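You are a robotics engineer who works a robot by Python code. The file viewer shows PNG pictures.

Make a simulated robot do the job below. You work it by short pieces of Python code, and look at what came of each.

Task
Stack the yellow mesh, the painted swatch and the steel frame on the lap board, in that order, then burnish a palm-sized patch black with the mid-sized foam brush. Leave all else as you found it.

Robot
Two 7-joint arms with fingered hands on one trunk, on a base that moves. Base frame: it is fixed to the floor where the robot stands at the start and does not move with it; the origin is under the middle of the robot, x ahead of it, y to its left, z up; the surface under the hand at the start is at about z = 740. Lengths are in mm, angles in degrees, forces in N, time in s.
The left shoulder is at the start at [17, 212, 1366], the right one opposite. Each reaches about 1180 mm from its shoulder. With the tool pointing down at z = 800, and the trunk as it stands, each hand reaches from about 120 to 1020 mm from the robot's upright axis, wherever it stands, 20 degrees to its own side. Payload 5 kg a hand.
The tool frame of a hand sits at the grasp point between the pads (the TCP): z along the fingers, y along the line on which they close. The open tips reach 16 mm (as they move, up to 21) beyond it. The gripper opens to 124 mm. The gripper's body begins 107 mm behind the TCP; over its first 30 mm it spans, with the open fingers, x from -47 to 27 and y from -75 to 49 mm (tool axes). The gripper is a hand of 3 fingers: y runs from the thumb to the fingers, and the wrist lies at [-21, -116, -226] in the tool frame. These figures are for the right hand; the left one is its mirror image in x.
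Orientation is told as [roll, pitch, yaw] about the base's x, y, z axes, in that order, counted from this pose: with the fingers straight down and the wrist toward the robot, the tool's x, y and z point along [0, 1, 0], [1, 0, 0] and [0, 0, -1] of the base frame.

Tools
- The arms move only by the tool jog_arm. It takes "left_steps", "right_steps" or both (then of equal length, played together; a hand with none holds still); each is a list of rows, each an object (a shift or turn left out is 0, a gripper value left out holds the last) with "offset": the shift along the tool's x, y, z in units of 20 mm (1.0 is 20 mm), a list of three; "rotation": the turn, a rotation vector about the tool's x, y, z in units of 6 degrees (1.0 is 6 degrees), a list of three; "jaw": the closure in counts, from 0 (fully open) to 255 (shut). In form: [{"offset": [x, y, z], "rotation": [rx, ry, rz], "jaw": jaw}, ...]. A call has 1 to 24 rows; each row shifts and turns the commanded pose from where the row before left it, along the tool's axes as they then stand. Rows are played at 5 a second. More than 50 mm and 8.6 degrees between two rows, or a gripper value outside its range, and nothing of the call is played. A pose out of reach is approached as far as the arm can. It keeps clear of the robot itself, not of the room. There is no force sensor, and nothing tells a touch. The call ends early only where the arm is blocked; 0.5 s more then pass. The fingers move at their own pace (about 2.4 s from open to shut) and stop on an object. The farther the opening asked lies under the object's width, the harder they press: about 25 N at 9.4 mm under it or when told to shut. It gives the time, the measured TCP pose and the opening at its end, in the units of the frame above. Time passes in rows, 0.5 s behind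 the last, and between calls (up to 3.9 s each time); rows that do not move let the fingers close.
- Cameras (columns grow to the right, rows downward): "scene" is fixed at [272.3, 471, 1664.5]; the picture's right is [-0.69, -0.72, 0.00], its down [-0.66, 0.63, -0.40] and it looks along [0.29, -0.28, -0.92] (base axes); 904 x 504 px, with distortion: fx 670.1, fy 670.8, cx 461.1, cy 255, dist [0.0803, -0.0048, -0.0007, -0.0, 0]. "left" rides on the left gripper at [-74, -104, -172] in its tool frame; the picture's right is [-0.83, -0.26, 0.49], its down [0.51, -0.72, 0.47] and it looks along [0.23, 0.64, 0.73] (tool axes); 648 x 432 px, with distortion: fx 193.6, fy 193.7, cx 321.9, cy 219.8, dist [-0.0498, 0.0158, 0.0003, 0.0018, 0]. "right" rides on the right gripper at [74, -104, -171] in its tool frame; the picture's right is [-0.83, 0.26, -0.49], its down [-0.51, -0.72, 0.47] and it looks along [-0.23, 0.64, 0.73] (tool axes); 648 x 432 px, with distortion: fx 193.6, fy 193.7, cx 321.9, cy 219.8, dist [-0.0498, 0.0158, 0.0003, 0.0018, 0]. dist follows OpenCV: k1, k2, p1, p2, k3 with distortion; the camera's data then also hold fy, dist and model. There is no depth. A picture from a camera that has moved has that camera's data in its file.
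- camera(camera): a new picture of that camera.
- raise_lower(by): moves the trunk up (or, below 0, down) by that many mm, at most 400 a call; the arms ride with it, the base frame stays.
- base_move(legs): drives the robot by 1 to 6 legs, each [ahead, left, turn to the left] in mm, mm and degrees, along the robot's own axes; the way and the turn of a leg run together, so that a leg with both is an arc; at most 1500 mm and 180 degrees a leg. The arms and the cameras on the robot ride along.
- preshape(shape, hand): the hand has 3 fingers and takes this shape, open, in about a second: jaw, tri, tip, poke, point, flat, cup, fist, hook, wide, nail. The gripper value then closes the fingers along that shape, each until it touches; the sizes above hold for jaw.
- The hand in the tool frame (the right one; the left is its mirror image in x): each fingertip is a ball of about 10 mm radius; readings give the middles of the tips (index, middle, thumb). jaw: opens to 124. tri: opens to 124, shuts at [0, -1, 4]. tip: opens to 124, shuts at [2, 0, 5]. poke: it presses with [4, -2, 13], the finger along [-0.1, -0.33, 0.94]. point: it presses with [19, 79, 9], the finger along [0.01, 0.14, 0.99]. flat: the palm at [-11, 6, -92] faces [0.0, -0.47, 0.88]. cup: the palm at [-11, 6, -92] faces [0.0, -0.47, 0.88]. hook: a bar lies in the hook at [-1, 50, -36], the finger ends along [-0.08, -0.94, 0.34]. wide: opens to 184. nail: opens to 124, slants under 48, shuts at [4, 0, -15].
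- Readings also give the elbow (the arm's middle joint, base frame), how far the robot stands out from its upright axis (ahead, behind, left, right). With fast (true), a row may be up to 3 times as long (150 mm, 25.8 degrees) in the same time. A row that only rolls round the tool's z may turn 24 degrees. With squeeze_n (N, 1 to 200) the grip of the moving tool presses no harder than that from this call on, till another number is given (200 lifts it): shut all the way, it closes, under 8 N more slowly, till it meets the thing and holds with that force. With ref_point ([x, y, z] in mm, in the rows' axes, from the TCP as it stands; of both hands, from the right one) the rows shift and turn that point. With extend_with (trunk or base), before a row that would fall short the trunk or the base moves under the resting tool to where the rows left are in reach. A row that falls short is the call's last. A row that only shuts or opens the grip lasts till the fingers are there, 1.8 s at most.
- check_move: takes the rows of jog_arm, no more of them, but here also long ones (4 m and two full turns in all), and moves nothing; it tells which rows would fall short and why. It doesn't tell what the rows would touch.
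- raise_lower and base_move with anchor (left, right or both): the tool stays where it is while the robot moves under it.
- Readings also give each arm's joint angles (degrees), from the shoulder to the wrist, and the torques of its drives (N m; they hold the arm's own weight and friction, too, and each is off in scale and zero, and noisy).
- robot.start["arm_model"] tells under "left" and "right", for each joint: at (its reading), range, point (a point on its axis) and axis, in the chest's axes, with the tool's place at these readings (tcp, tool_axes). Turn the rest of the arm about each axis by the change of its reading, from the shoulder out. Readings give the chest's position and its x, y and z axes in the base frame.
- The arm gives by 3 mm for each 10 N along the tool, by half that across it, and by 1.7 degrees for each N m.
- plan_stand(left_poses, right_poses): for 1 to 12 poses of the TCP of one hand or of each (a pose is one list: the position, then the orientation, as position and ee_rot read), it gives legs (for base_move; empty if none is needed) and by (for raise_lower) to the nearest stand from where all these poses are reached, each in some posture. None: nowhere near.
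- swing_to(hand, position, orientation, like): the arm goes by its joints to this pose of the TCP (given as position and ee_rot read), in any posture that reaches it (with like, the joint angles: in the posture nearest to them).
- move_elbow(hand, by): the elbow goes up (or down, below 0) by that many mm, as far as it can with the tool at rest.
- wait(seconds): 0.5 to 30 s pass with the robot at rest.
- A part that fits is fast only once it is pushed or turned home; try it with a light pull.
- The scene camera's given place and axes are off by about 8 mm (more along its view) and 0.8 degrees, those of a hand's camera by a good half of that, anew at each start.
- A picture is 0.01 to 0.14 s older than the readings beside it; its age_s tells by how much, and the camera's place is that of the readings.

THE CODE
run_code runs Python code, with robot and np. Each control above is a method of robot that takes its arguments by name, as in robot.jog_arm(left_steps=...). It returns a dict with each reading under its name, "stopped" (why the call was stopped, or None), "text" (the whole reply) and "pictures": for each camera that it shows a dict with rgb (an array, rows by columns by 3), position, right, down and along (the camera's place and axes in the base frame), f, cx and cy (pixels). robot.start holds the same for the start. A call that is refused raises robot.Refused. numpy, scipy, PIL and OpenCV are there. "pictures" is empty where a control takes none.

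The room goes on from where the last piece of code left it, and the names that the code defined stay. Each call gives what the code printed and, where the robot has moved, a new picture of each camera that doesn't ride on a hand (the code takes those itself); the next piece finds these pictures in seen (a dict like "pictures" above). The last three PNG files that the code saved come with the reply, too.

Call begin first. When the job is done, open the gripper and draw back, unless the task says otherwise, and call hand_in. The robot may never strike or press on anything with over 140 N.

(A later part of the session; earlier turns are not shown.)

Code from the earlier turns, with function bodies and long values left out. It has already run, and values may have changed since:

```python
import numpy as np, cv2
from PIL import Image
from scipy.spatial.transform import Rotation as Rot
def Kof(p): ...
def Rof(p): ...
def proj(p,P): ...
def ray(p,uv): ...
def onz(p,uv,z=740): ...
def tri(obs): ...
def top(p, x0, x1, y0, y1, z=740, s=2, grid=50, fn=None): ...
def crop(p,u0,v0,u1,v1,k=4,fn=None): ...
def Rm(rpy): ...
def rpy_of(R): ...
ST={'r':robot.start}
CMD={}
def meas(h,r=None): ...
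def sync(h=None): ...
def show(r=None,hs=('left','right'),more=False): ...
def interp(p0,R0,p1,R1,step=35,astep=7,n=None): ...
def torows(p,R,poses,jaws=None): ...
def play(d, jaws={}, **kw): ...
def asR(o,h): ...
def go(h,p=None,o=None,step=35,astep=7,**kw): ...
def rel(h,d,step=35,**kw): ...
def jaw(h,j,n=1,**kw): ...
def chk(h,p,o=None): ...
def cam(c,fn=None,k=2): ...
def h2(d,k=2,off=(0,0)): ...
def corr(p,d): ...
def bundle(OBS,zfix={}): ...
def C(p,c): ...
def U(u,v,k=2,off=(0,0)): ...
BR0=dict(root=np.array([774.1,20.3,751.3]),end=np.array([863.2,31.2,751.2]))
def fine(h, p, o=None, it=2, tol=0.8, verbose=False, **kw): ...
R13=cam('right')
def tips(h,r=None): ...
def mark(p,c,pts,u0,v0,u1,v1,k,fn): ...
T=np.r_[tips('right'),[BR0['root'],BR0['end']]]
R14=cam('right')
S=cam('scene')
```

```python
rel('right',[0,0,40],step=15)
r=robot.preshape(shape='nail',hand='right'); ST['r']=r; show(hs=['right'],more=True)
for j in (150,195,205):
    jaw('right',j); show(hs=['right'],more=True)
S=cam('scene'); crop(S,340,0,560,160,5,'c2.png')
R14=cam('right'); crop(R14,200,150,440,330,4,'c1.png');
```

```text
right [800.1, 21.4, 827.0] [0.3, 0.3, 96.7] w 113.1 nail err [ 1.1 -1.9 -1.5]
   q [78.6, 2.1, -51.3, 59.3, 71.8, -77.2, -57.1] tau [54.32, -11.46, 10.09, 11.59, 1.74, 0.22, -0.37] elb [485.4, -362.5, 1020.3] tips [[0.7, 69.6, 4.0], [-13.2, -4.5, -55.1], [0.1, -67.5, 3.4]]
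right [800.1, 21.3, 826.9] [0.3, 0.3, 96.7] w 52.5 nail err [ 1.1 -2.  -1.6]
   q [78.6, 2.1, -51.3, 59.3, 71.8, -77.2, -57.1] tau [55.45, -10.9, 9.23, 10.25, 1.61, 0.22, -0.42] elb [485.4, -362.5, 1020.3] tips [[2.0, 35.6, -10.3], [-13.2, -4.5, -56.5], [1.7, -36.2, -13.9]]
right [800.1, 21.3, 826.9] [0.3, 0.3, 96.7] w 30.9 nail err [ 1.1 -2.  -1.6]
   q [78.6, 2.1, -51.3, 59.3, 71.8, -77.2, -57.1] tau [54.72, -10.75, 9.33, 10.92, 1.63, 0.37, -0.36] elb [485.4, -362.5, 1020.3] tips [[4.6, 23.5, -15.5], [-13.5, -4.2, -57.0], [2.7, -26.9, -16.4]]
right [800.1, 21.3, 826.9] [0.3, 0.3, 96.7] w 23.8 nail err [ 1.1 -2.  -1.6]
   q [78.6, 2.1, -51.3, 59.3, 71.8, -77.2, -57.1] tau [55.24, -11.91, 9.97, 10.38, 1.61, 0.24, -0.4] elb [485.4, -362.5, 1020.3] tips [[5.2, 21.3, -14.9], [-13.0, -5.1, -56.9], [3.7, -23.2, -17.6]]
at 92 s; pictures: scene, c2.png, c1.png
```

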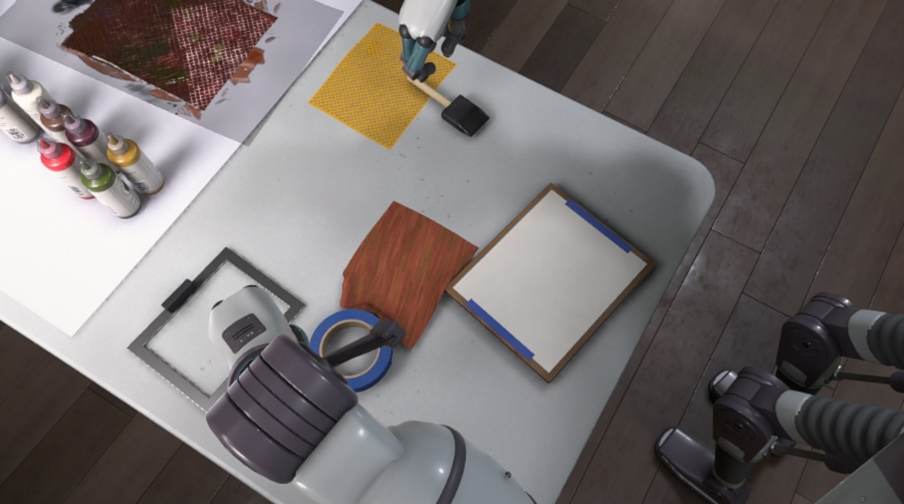

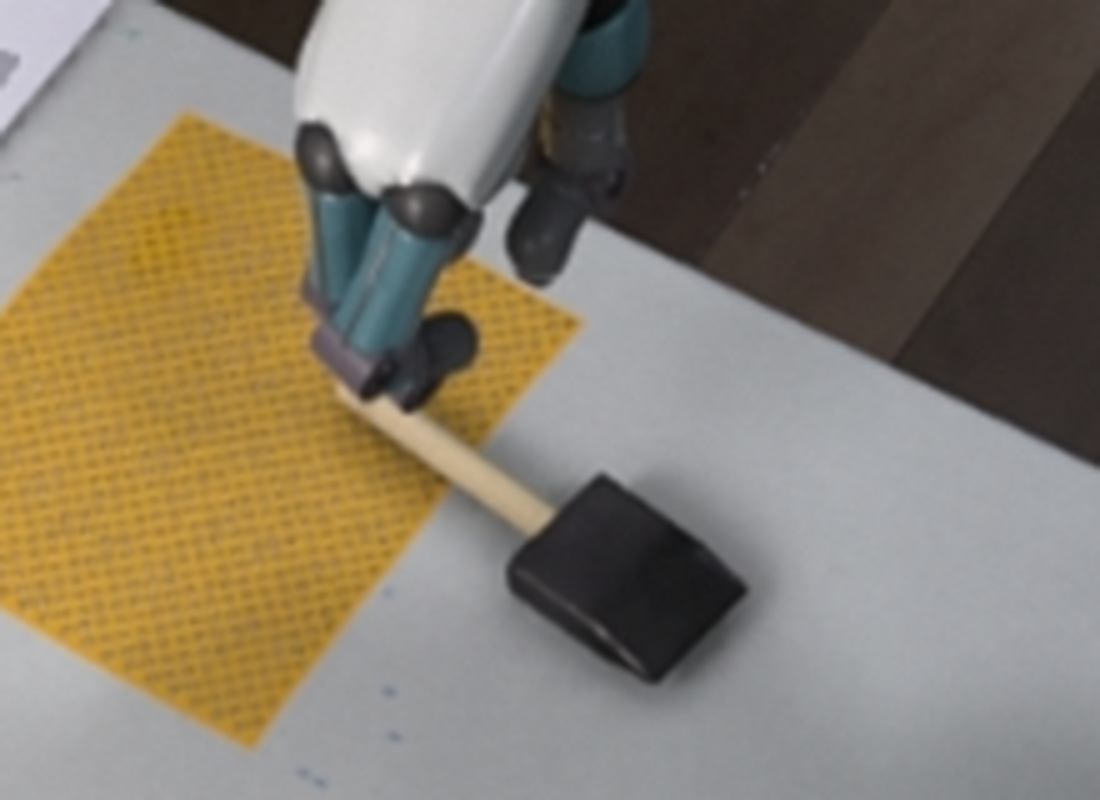

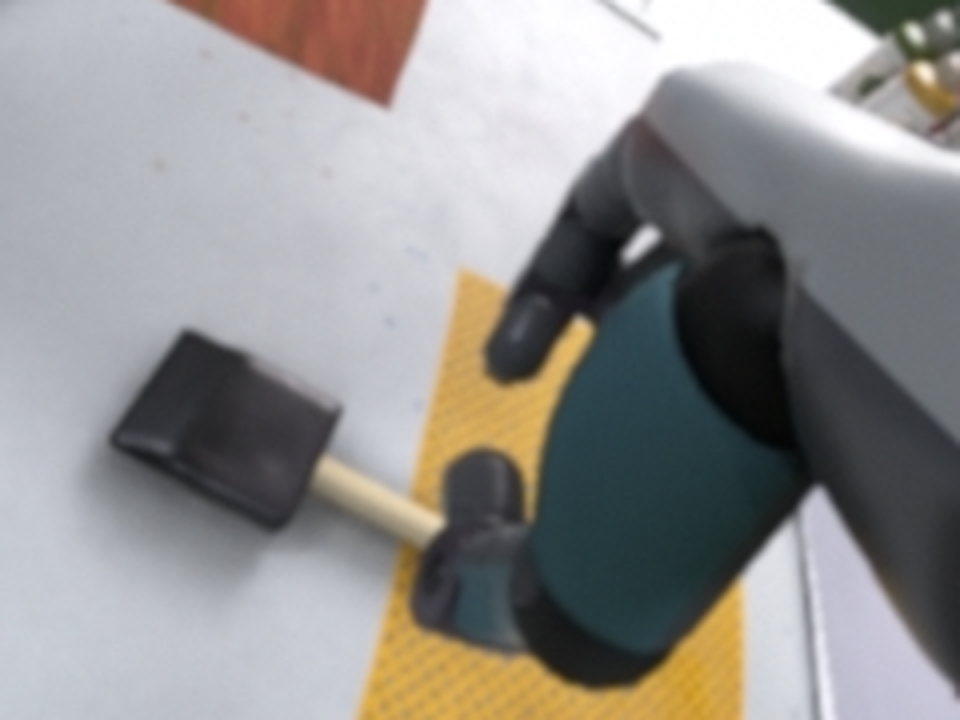

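```python
AM=robot.start['arm_model']
def fk(h,r):
    m=AM[h]; q=np.radians(np.array(r[h+'_joint angles'])-np.array(m['at']))
    R=np.eye(3);t=np.zeros(3);ax=[];pt=[]
    for a,p,d in zip(m['axis'],m['point'],q):
        a=R@np.array(a);p=R@np.array(p)+t; ax.append(a);pt.append(p)
        Q=Rot.from_rotvec(a/np.linalg.norm(a)*d).as_matrix(); R=Q@R; t=Q@(t-p)+p
    Cx=np.array(r['chest axes']).T; c=np.array(r['chest position'])
    return np.array(ax)@Cx.T,np.array(pt)@Cx.T+c,Cx@(R@np.array(m['tcp'])+t)+c
def jac(h,r,P=None):
    ax,pt,t=fk(h,r); P=t if P is None else P
    return np.cross(ax,P-pt)/1000
SIG=np.array([1.2,1.2,.8,.6,.1,.1,.08])
def tau(h,r=None): return np.array((r or ST['r'])[h+'_joint torques'])
def fz(h,t0,r=None,P=None):
    r=r or ST['r']; j=jac(h,r,P)[:,2]/SIG; d=-(tau(h,r)-t0)/SIG
    return float(j@d/(j@j))
print(fk('right',ST['r'])[2],ST['r']['right_position']); print(jac('right',ST['r']).T)
def touch(h,zmin,dz=1.5,F=3.0,P=None,verbose=True):
    rel(h,[0,0,-dz]); t0=tau(h); rel(h,[0,0,-dz]); t0=(t0+tau(h))/2
    while CMD[h][0][2]-dz>=zmin-1e-6:
        r=rel(h,[0,0,-dz]); f=fz(h,t0,r,None if P is None else meas(h)[0]+meas(h)[1]@P)
        if verbose: print(' z',round(CMD[h][0][2],1),r[h+'_position'],'F',round(f,1))
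        if f>F or r['stopped']: return True
    return False
fine('right',[793.5,23.6,770],[0,0,97],step=15,verbose=True)
go('right',[793.5,23.6,748],step=6)
print(touch('right',732)); show(hs=['right'],more=True)
R14=cam('right'); crop(R14,200,150,440,330,4,'c1.png');
```

```text
[798.59  21.62 828.53] [800.1, 21.3, 826.9]
[[ 0.45  0.32  0.24 -0.13 -0.16  0.19 -0.04]
 [-0.   -0.85 -0.04  0.29  0.16  0.16  0.01]
 [ 0.72 -0.23  0.35  0.36  0.11  0.05  0.01]]
  fine [ 0.8 -0.7  0.8] 0.52
  fine [-1.   0.6  0.2] 0.2
 z 743.5 [793.1, 23.3, 743.2] F 0.9
 z 742.0 [792.8, 21.9, 740.6] F 0.4
 z 740.5 [793.0, 23.3, 738.7] F -0.1
 z 739.0 [793.0, 22.7, 738.7] F 0.4
 z 737.5 [793.4, 23.8, 736.3] F 0.9
 z 736.0 [793.4, 23.9, 735.8] F 0.6
 z 734.5 [792.5, 25.0, 734.8] F 4.0
True
right [792.5, 25.0, 734.8] [0.0, -0.1, 96.7] w 25.3 nail err [-1.   1.4  0.3]
   q [74.5, -0.1, -51.5, 51.7, 70.4, -71.3, -64.7] tau [50.9, -11.9, 8.31, 10.22, 1.37, -0.24, -0.47] elb [465.3, -338.0, 994.6] tips [[5.1, 22.6, -14.6], [-13.8, -4.2, -55.8], [2.9, -23.0, -16.0]]
at 100 s; pictures: scene, c1.png
```

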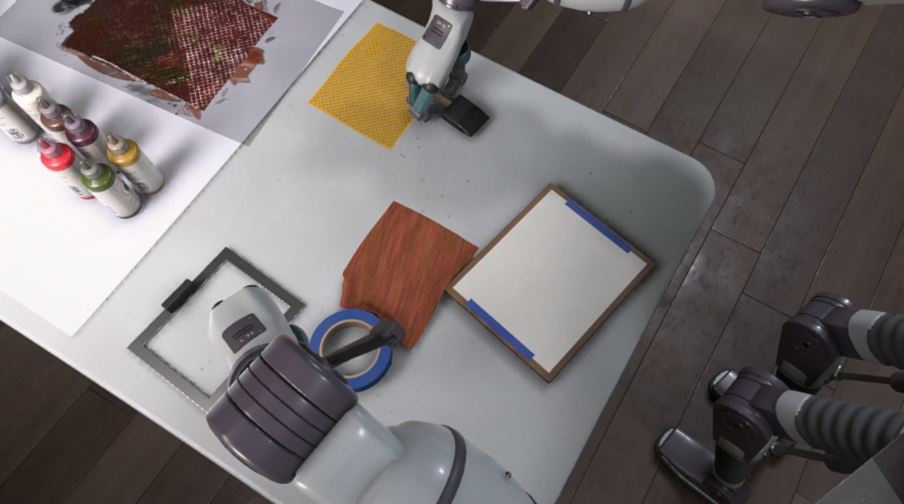

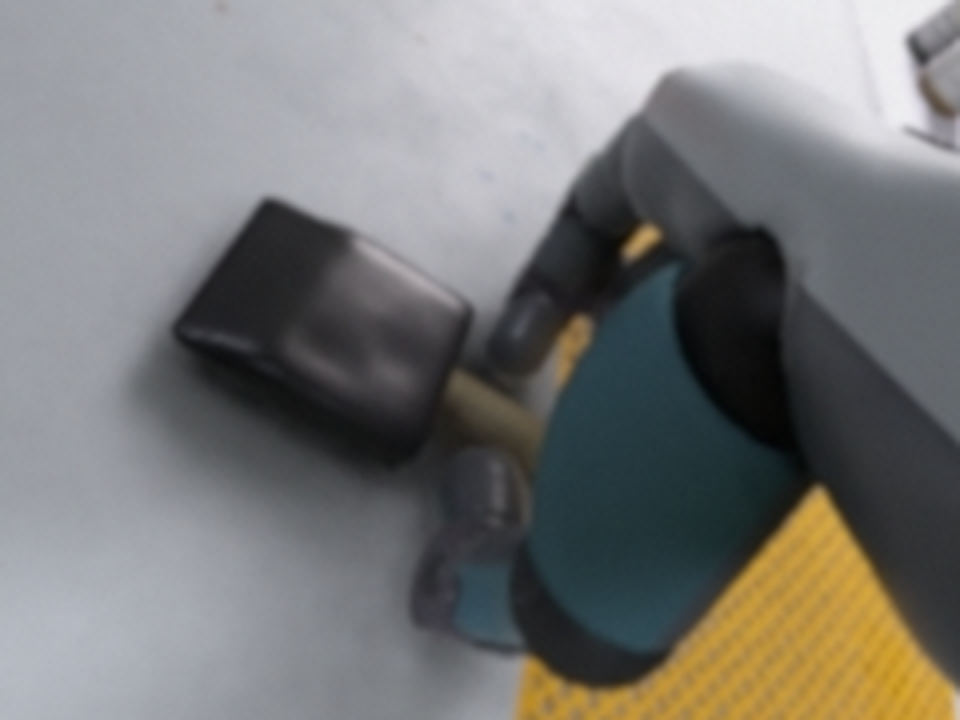

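```python
TZ=741
jaw('right',255,squeeze_n=5); jaw('right',255,n=3); show(hs=['right'],more=True)
rel('right',[0,0,40],step=8); show(hs=['right'],more=True)
R14=cam('right'); crop(R14,200,150,440,330,4,'c1.png')
S=cam('scene'); crop(S,300,0,520,160,5,'c2.png');
```

```text
right [792.7, 25.0, 733.5] [0.0, 0.0, 96.7] w 8.7 nail err [-0.8  1.4 -1. ]
   q [74.5, -0.1, -51.6, 51.7, 70.4, -71.3, -64.7] tau [51.61, -10.75, 7.64, 9.84, 1.02, -0.08, -0.37] elb [466.3, -340.9, 994.7] tips [[5.6, 11.9, -14.9], [-12.8, -3.0, -68.2], [3.4, -16.6, -17.0]]
right [793.5, 22.3, 774.0] [0.0, 0.0, 96.7] w 0.0 nail err [ 0.  -1.3 -0.5]
   q [75.8, 1.5, -52.0, 56.1, 71.1, -73.5, -60.9] tau [52.9, -11.2, 9.5, 10.9, 1.49, 0.11, -0.28] elb [473.7, -354.4, 1005.0] tips [[6.2, 8.0, -14.2], [-12.8, -4.2, -56.6], [2.5, -8.7, -16.0]]
at 104 s; pictures: scene, c1.png, c2.png
```

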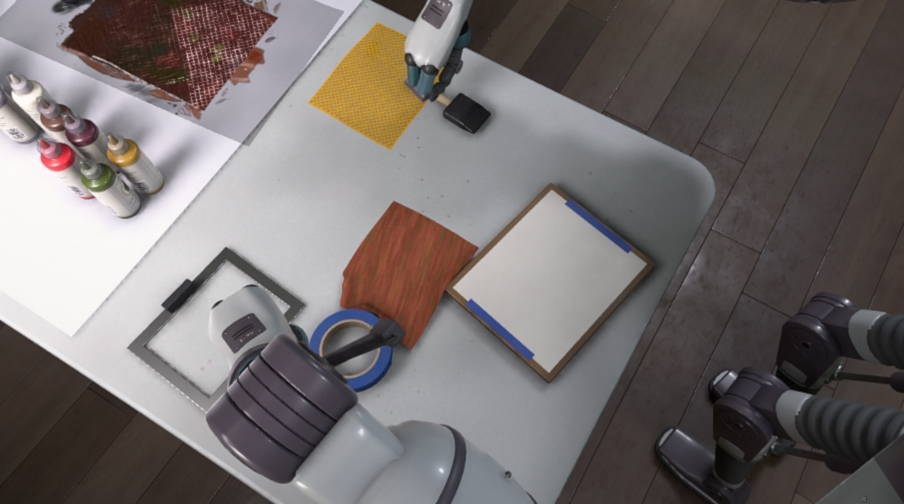

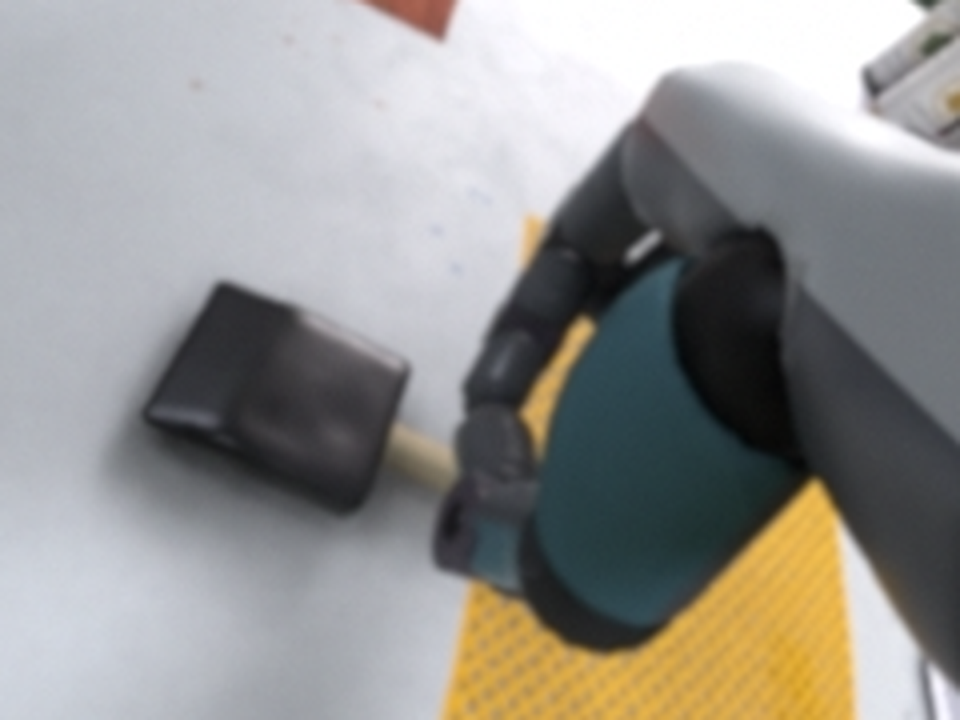

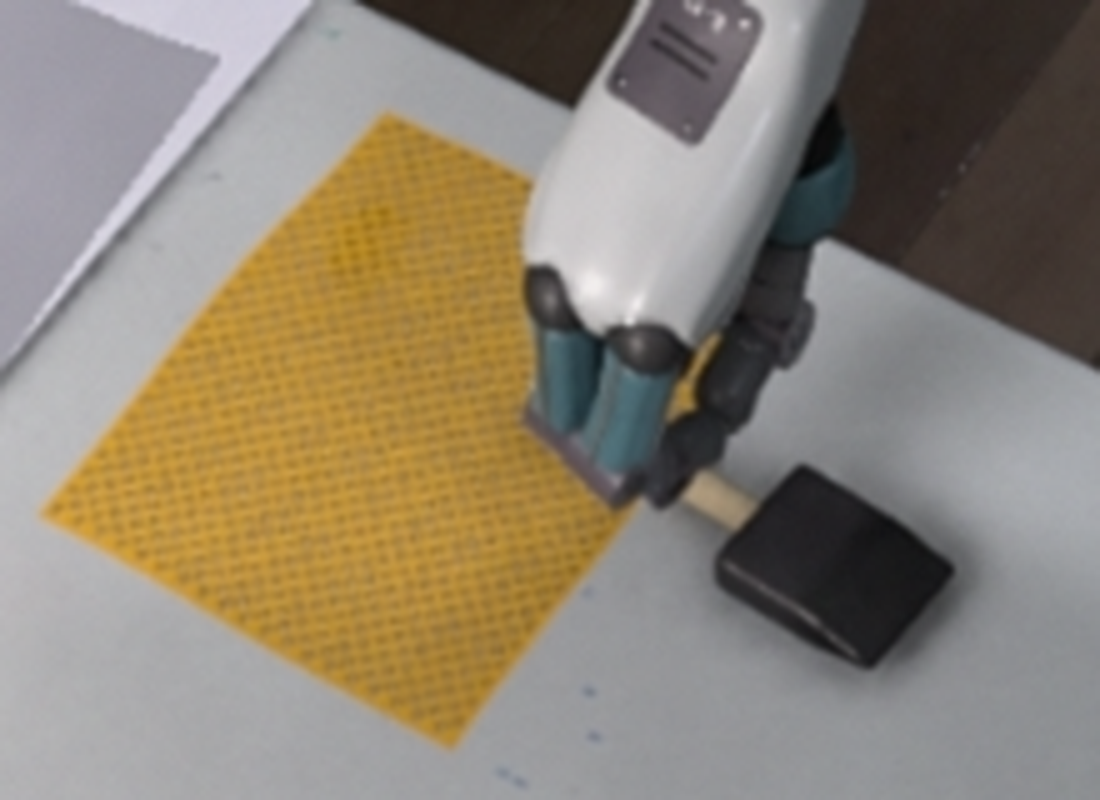

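```python
rel('right',[0,0,25],step=12); jaw('right',200)
go('left',[700,300,880],[0,-20,0],step=30)
go('left',[860,190,800],[0,-35,0],step=25); show(more=True)
L8=cam('left','l8.png')
S=cam('scene'); R15=cam('right','r15.png')
```

```text
left [859.6, 191.4, 800.1] [0.1, -35.1, 0.3] w 0.0 jaw err [-0.4  1.4  0.1]
   q [34.2, 13.5, 5.7, 94.2, 19.7, -34.2, -7.2] tau [23.27, 11.61, 2.92, 15.57, 0.26, 1.83, 0.17] elb [201.6, 170.7, 829.4] tips [[-11.3, 4.2, 4.3], [15.0, 2.5, 3.0], [0.5, -4.9, 1.8]]
right [792.8, 23.0, 799.0] [0.0, 0.0, 96.7] w 26.3 nail err [-0.7 -0.6 -0.5]
   q [76.5, 2.0, -51.6, 58.6, 71.1, -75.1, -58.8] tau [53.51, -12.83, 9.87, 10.76, 1.62, 0.32, -0.32] elb [475.0, -359.7, 1008.7] tips [[4.1, 22.3, -14.6], [-13.6, -3.6, -56.4], [3.3, -23.6, -17.1]]
at 110 s; pictures: scene, l8.png, r15.png
```

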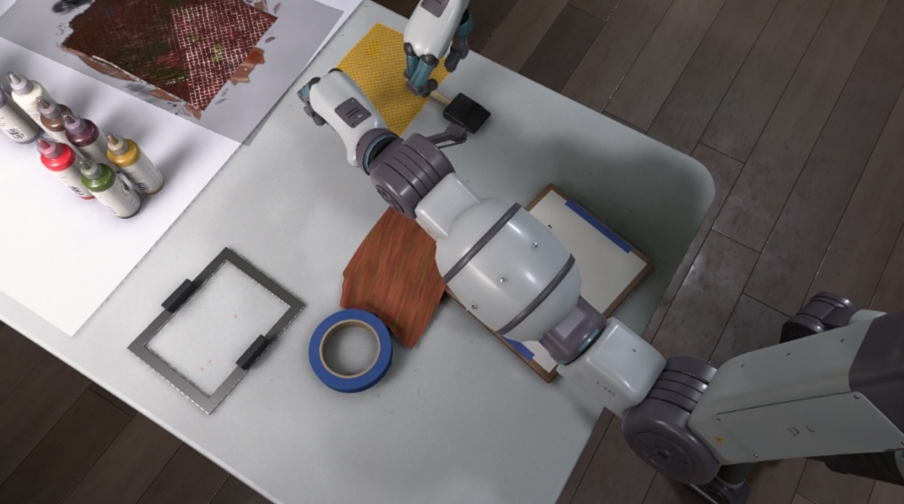

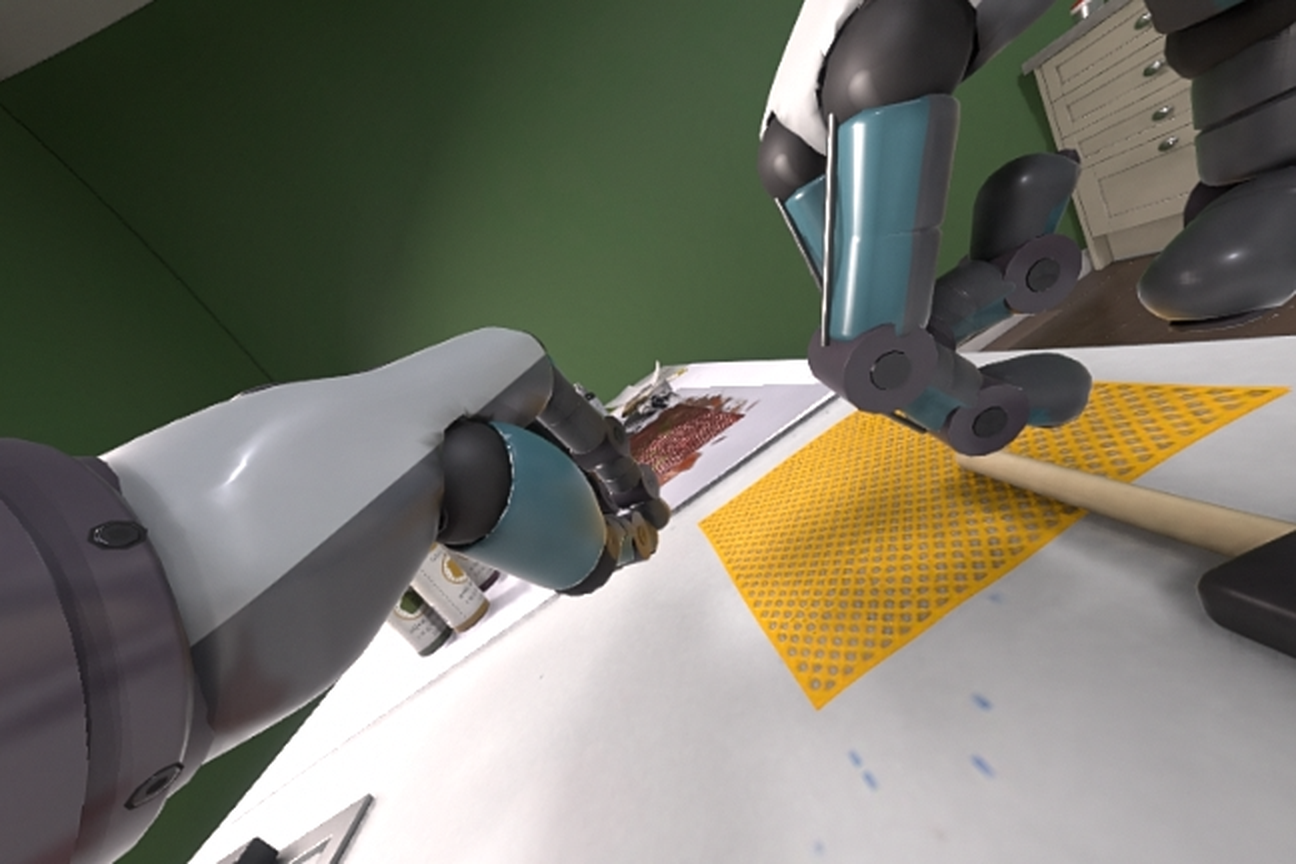

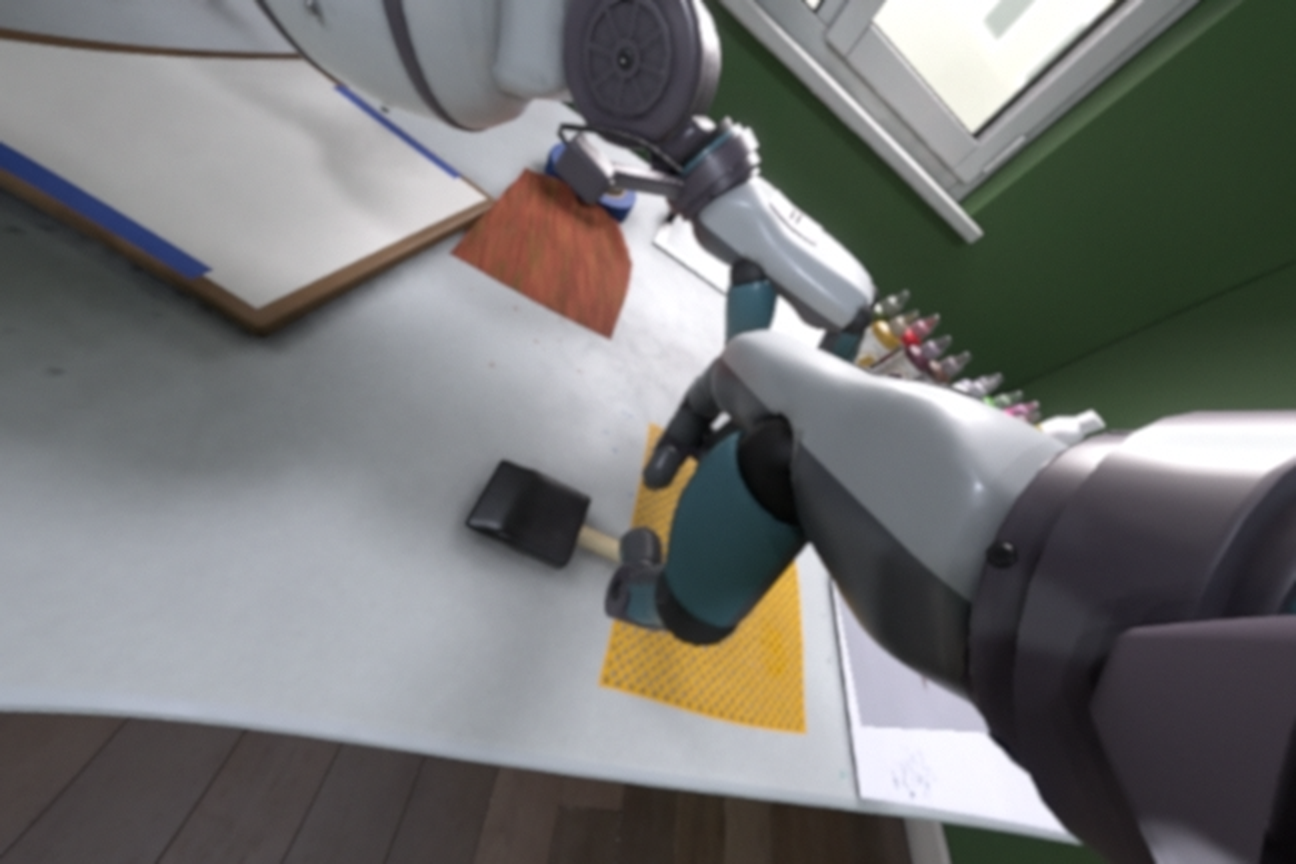

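```python
rel('right',[0,0,15],step=12)
r=robot.preshape(shape='jaw',hand='right'); ST['r']=r
jaw('right',205); show(hs=['right'],more=True)
go('right',[800,20,790],step=10)
L9=cam('left','l9.png')
```

```text
right [793.8, 23.7, 812.5] [0.0, 0.0, 96.7] w 25.8 jaw err [ 0.3  0.1 -2. ]
   q [77.1, 2.2, -51.3, 59.7, 71.1, -76.0, -57.7] tau [53.5, -12.45, 8.71, 10.64, 1.69, 0.35, -0.37] elb [479.4, -360.9, 1015.1] tips [[8.0, 22.0, 4.0], [-15.2, 20.9, 4.9], [0.2, -21.8, 2.9]]
at 116 s; pictures: scene, l9.png
```

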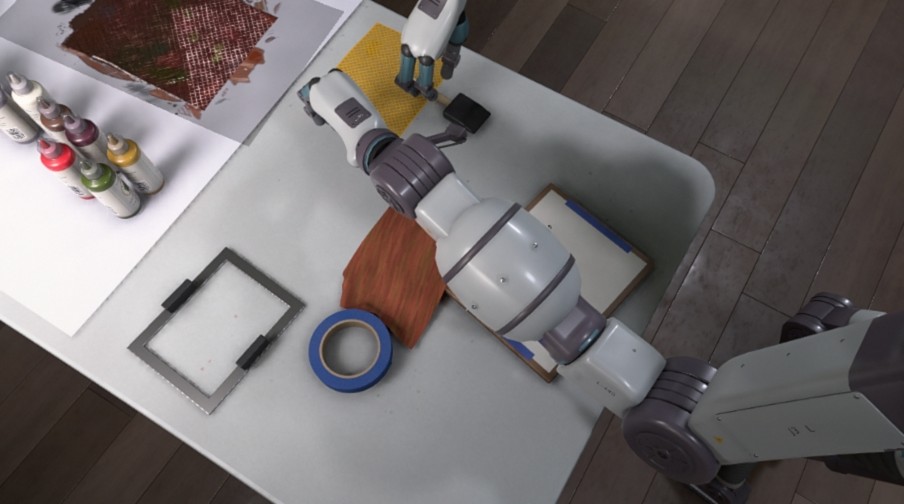

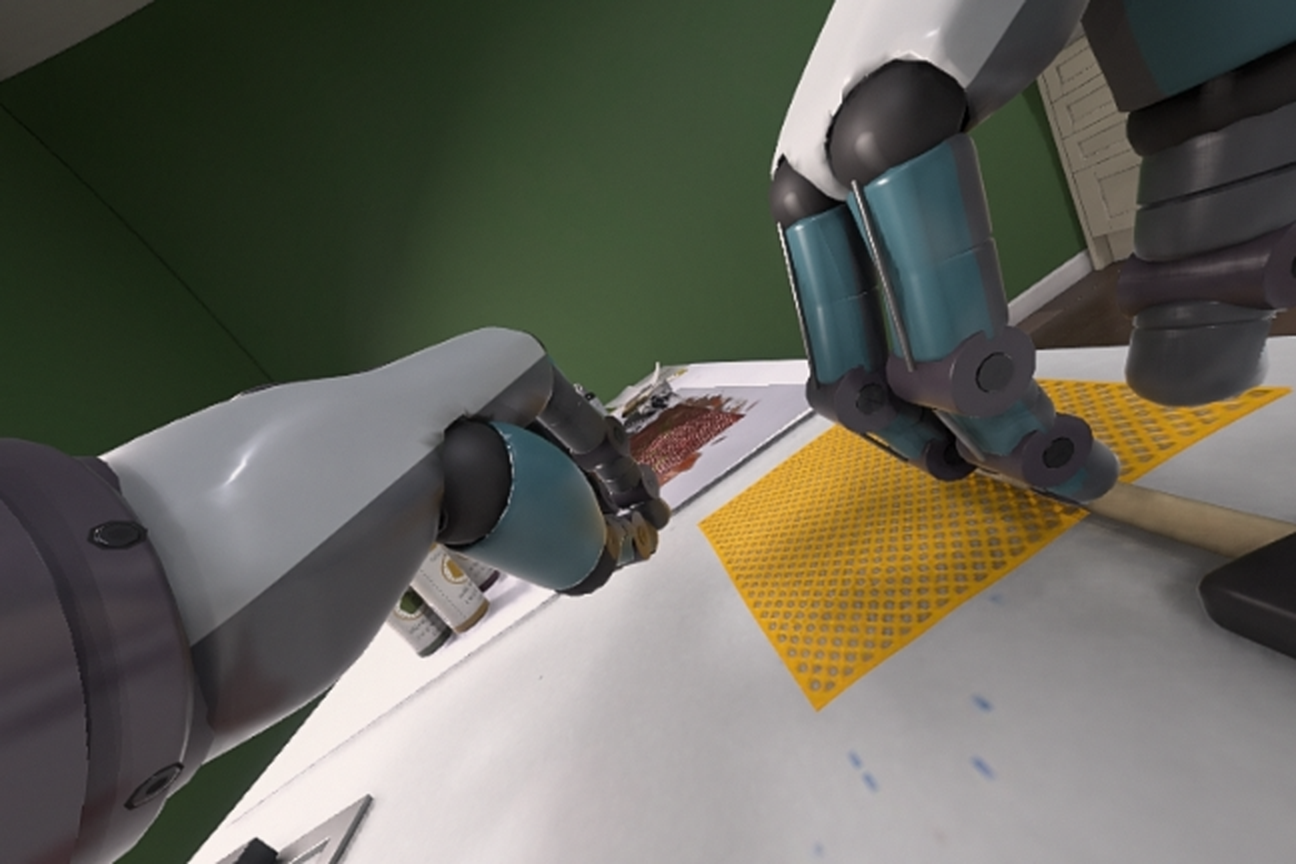

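```python
l8=C(L8,'left'); r15=C(R15,'right')
print(onz(l8,[U(962,460),U(1100,500),U(1200,528),U(1260,545)],751.3))
print(onz(r15,[U(582,536),U(615,550)],751.3))
go('right',[795,17.5,790],[0,0,97],step=10)
fine('right',[795,17.5,775],step=8,verbose=True)
go('right',[795,17.5,765],step=5)
print(touch('right',752,F=3)); show(hs=['right'],more=True)
L9=cam('left'); crop(L9,420,140,648,360,5,'c2.png')
R14=cam('right'); crop(R14,200,150,440,330,4,'c1.png');
```

```text
[[862.22  35.18 751.3 ]
 [810.11  24.46 751.3 ]
 [789.03  20.17 751.3 ]
 [780.09  18.61 751.3 ]]
[[778.1   18.64 751.3 ]
 [801.91  23.41 751.3 ]]
  fine [-1.5  1.4 -1.6] 0.3
  fine [ 0.5  0.5 -0.7] 0.2
 z 760.5 [795.3, 16.2, 763.3] F -0.9
 z 759.0 [794.6, 17.0, 759.5] F 0.7
 z 757.5 [795.3, 16.4, 758.7] F 0.1
 z 756.0 [795.0, 16.5, 756.1] F 0.8
 z 754.5 [795.0, 16.6, 755.7] F 2.4
 z 753.0 [796.9, 16.7, 756.0] F 4.2
True
right [796.9, 16.7, 756.0] [-0.1, -0.1, 97.2] w 25.0 jaw err [ 1.9 -0.8  3. ]
   q [75.1, 1.0, -51.1, 53.9, 70.9, -73.1, -63.8] tau [50.11, -11.45, 8.14, 10.11, 1.3, -0.04, -0.31] elb [469.9, -352.2, 998.6] tips [[7.9, 21.3, 4.4], [-15.8, 21.7, 3.7], [-0.2, -22.9, 3.1]]
at 123 s; pictures: scene, c2.png, c1.png
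```

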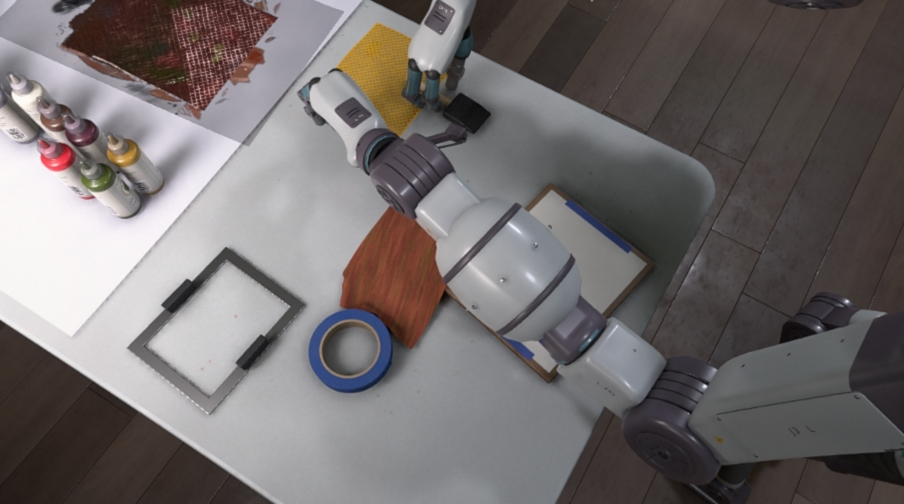

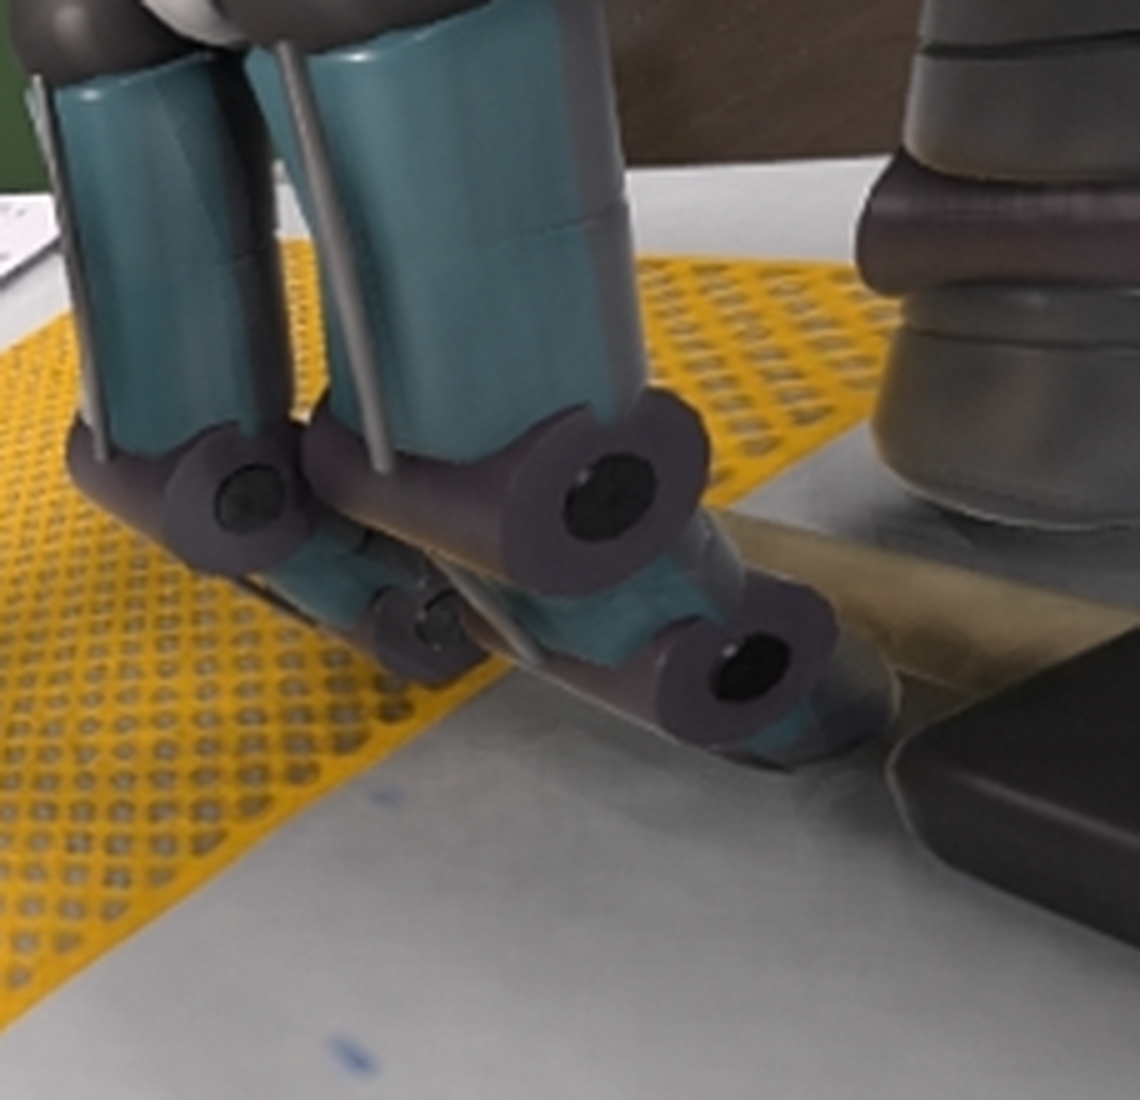

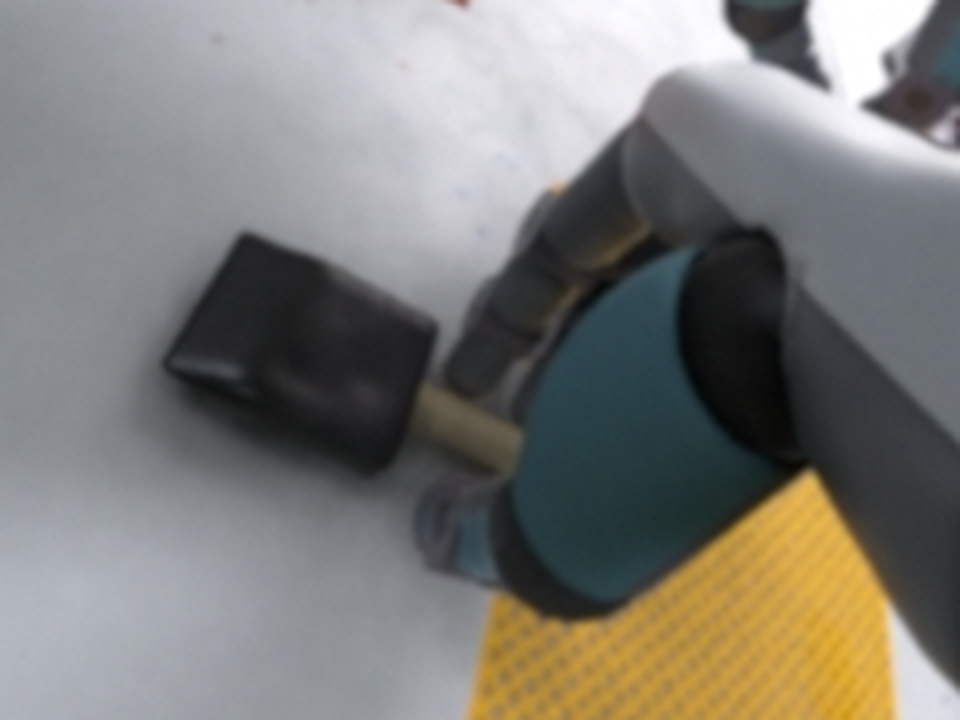

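```python
rel('right',[0,0,6]); go('right',[795,21.5,759],[0,0,101],step=3); go('right',[795,21.5,754.5],step=2); show(hs=['right'],more=True)
jaw('right',255,squeeze_n=7); jaw('right',255,n=3); show(hs=['right'],more=True)
L9=cam('left'); crop(L9,480,180,648,340,5,'c1.png')
for i in range(4):
    r=rel('right',[0,0,2.5]); print(r['right_position'],r['right_width'],r['right_fingertips'])
L9=cam('left'); crop(L9,480,180,648,340,5,'c2.png')
R14=cam('right'); crop(R14,200,150,440,330,4,'c3.png');
```

```text
right [796.5, 18.9, 756.3] [-0.1, -0.2, 100.8] w 26.6 jaw err [ 1.5 -2.6  1.8]
   q [76.6, 0.2, -52.2, 51.3, 73.2, -74.4, -67.9] tau [51.56, -12.57, 8.52, 9.68, 1.51, -0.15, -0.4] elb [475.5, -343.4, 1006.0] tips [[8.0, 21.7, 5.1], [-14.5, 22.2, 3.5], [-0.2, -22.9, 3.1]]
right [796.3, 18.8, 756.7] [-0.1, -0.1, 100.8] w 5.4 jaw err [ 1.3 -2.7  2.2]
   q [76.6, 0.2, -52.3, 51.3, 73.1, -74.4, -67.8] tau [52.86, -11.41, 8.15, 9.83, 1.17, 0.07, -0.49] elb [475.5, -343.4, 1006.0] tips [[7.7, 10.6, 5.4], [-16.2, 10.7, 4.3], [0.2, -17.2, 3.4]]
[795.7, 18.5, 757.9] 5.1 [[8.5, 10.3, 4.7], [-16.2, 10.7, 4.3], [0.2, -17.2, 3.4]]
[795.8, 19.2, 760.3] 5.4 [[8.0, 10.5, 5.3], [-14.5, 11.7, 4.4], [0.2, -17.2, 3.4]]
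[795.7, 17.0, 763.3] 5.4 [[8.0, 10.5, 5.3], [-14.5, 11.7, 4.4], [0.2, -17.2, 3.4]]
[795.3, 19.5, 766.4] 5.4 [[8.0, 10.5, 5.3], [-14.5, 11.7, 4.4], [0.2, -17.2, 3.4]]
at 130 s; pictures: scene, c1.png, c2.png, c3.png
```

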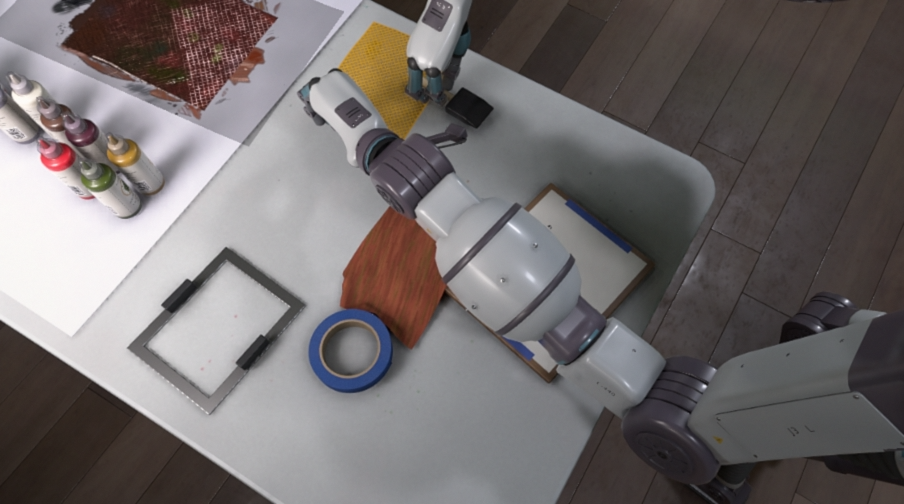

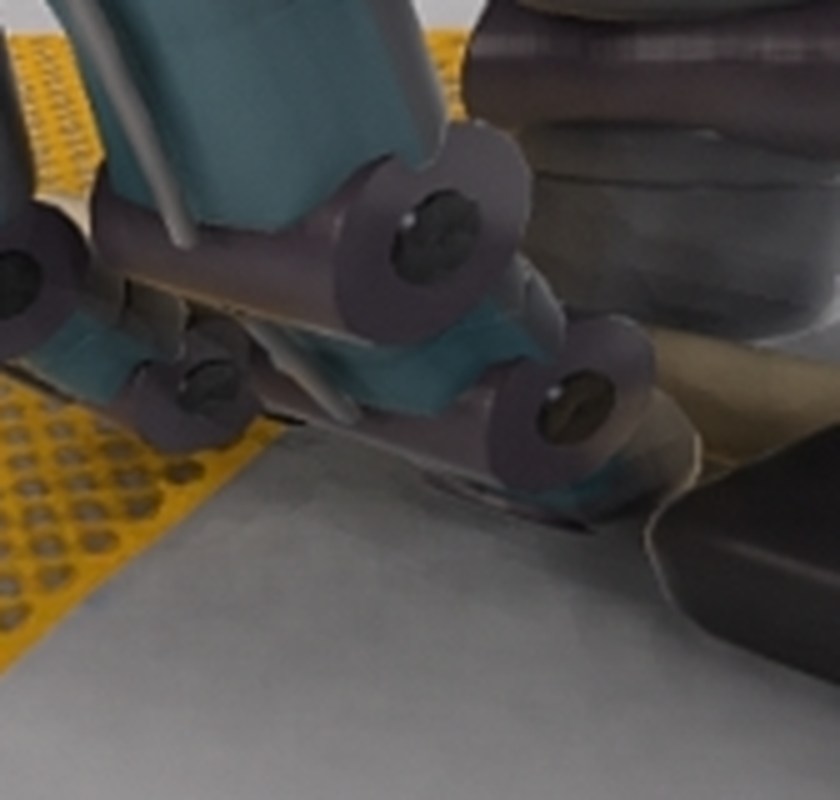

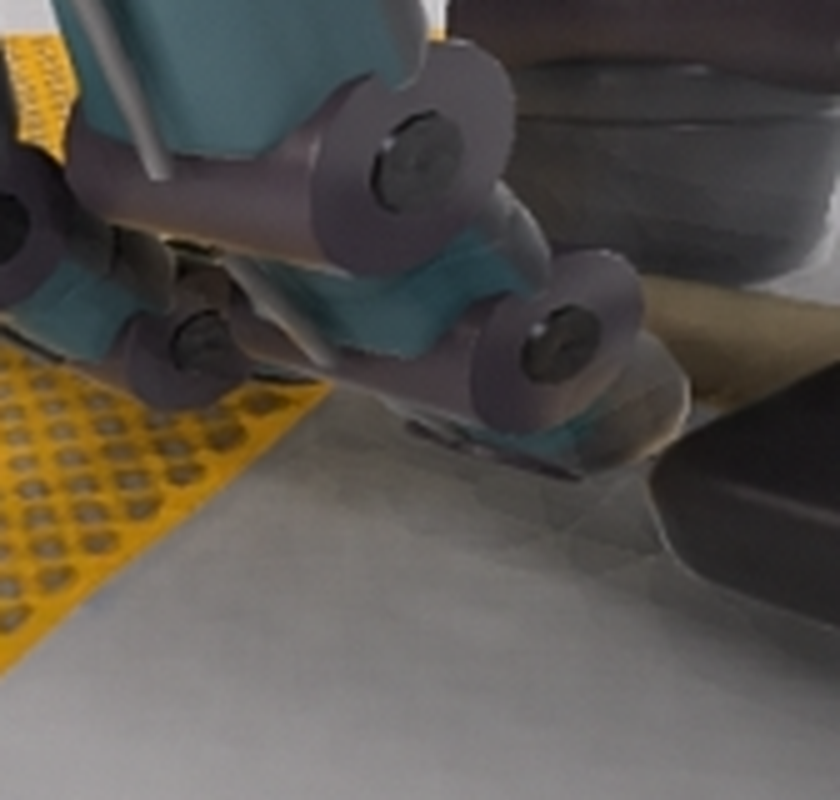

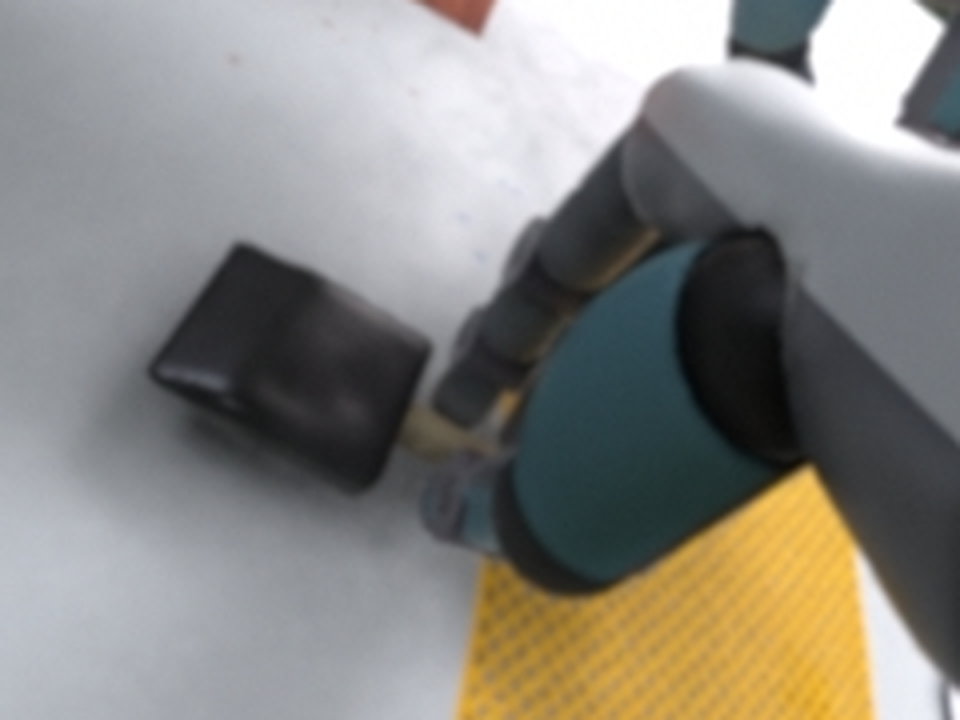

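```python
r=rel('right',[0,0,30],step=4); show(hs=['right'],more=True)
L9=cam('left','l9.png')
R14=cam('right'); crop(R14,200,150,440,330,4,'c3.png');
```

```text
right [794.9, 19.4, 797.6] [-0.1, -0.1, 100.8] w 5.4 jaw err [-0.1 -2.1  3.1]
   q [77.7, 1.3, -51.6, 55.8, 73.0, -77.0, -64.0] tau [54.39, -12.61, 9.51, 10.4, 1.78, 0.07, -0.19] elb [484.0, -352.4, 1015.9] tips [[8.0, 10.5, 5.3], [-14.5, 11.7, 4.4], [0.2, -17.2, 3.4]]
at 132 s; pictures: scene, l9.png, c3.png
```

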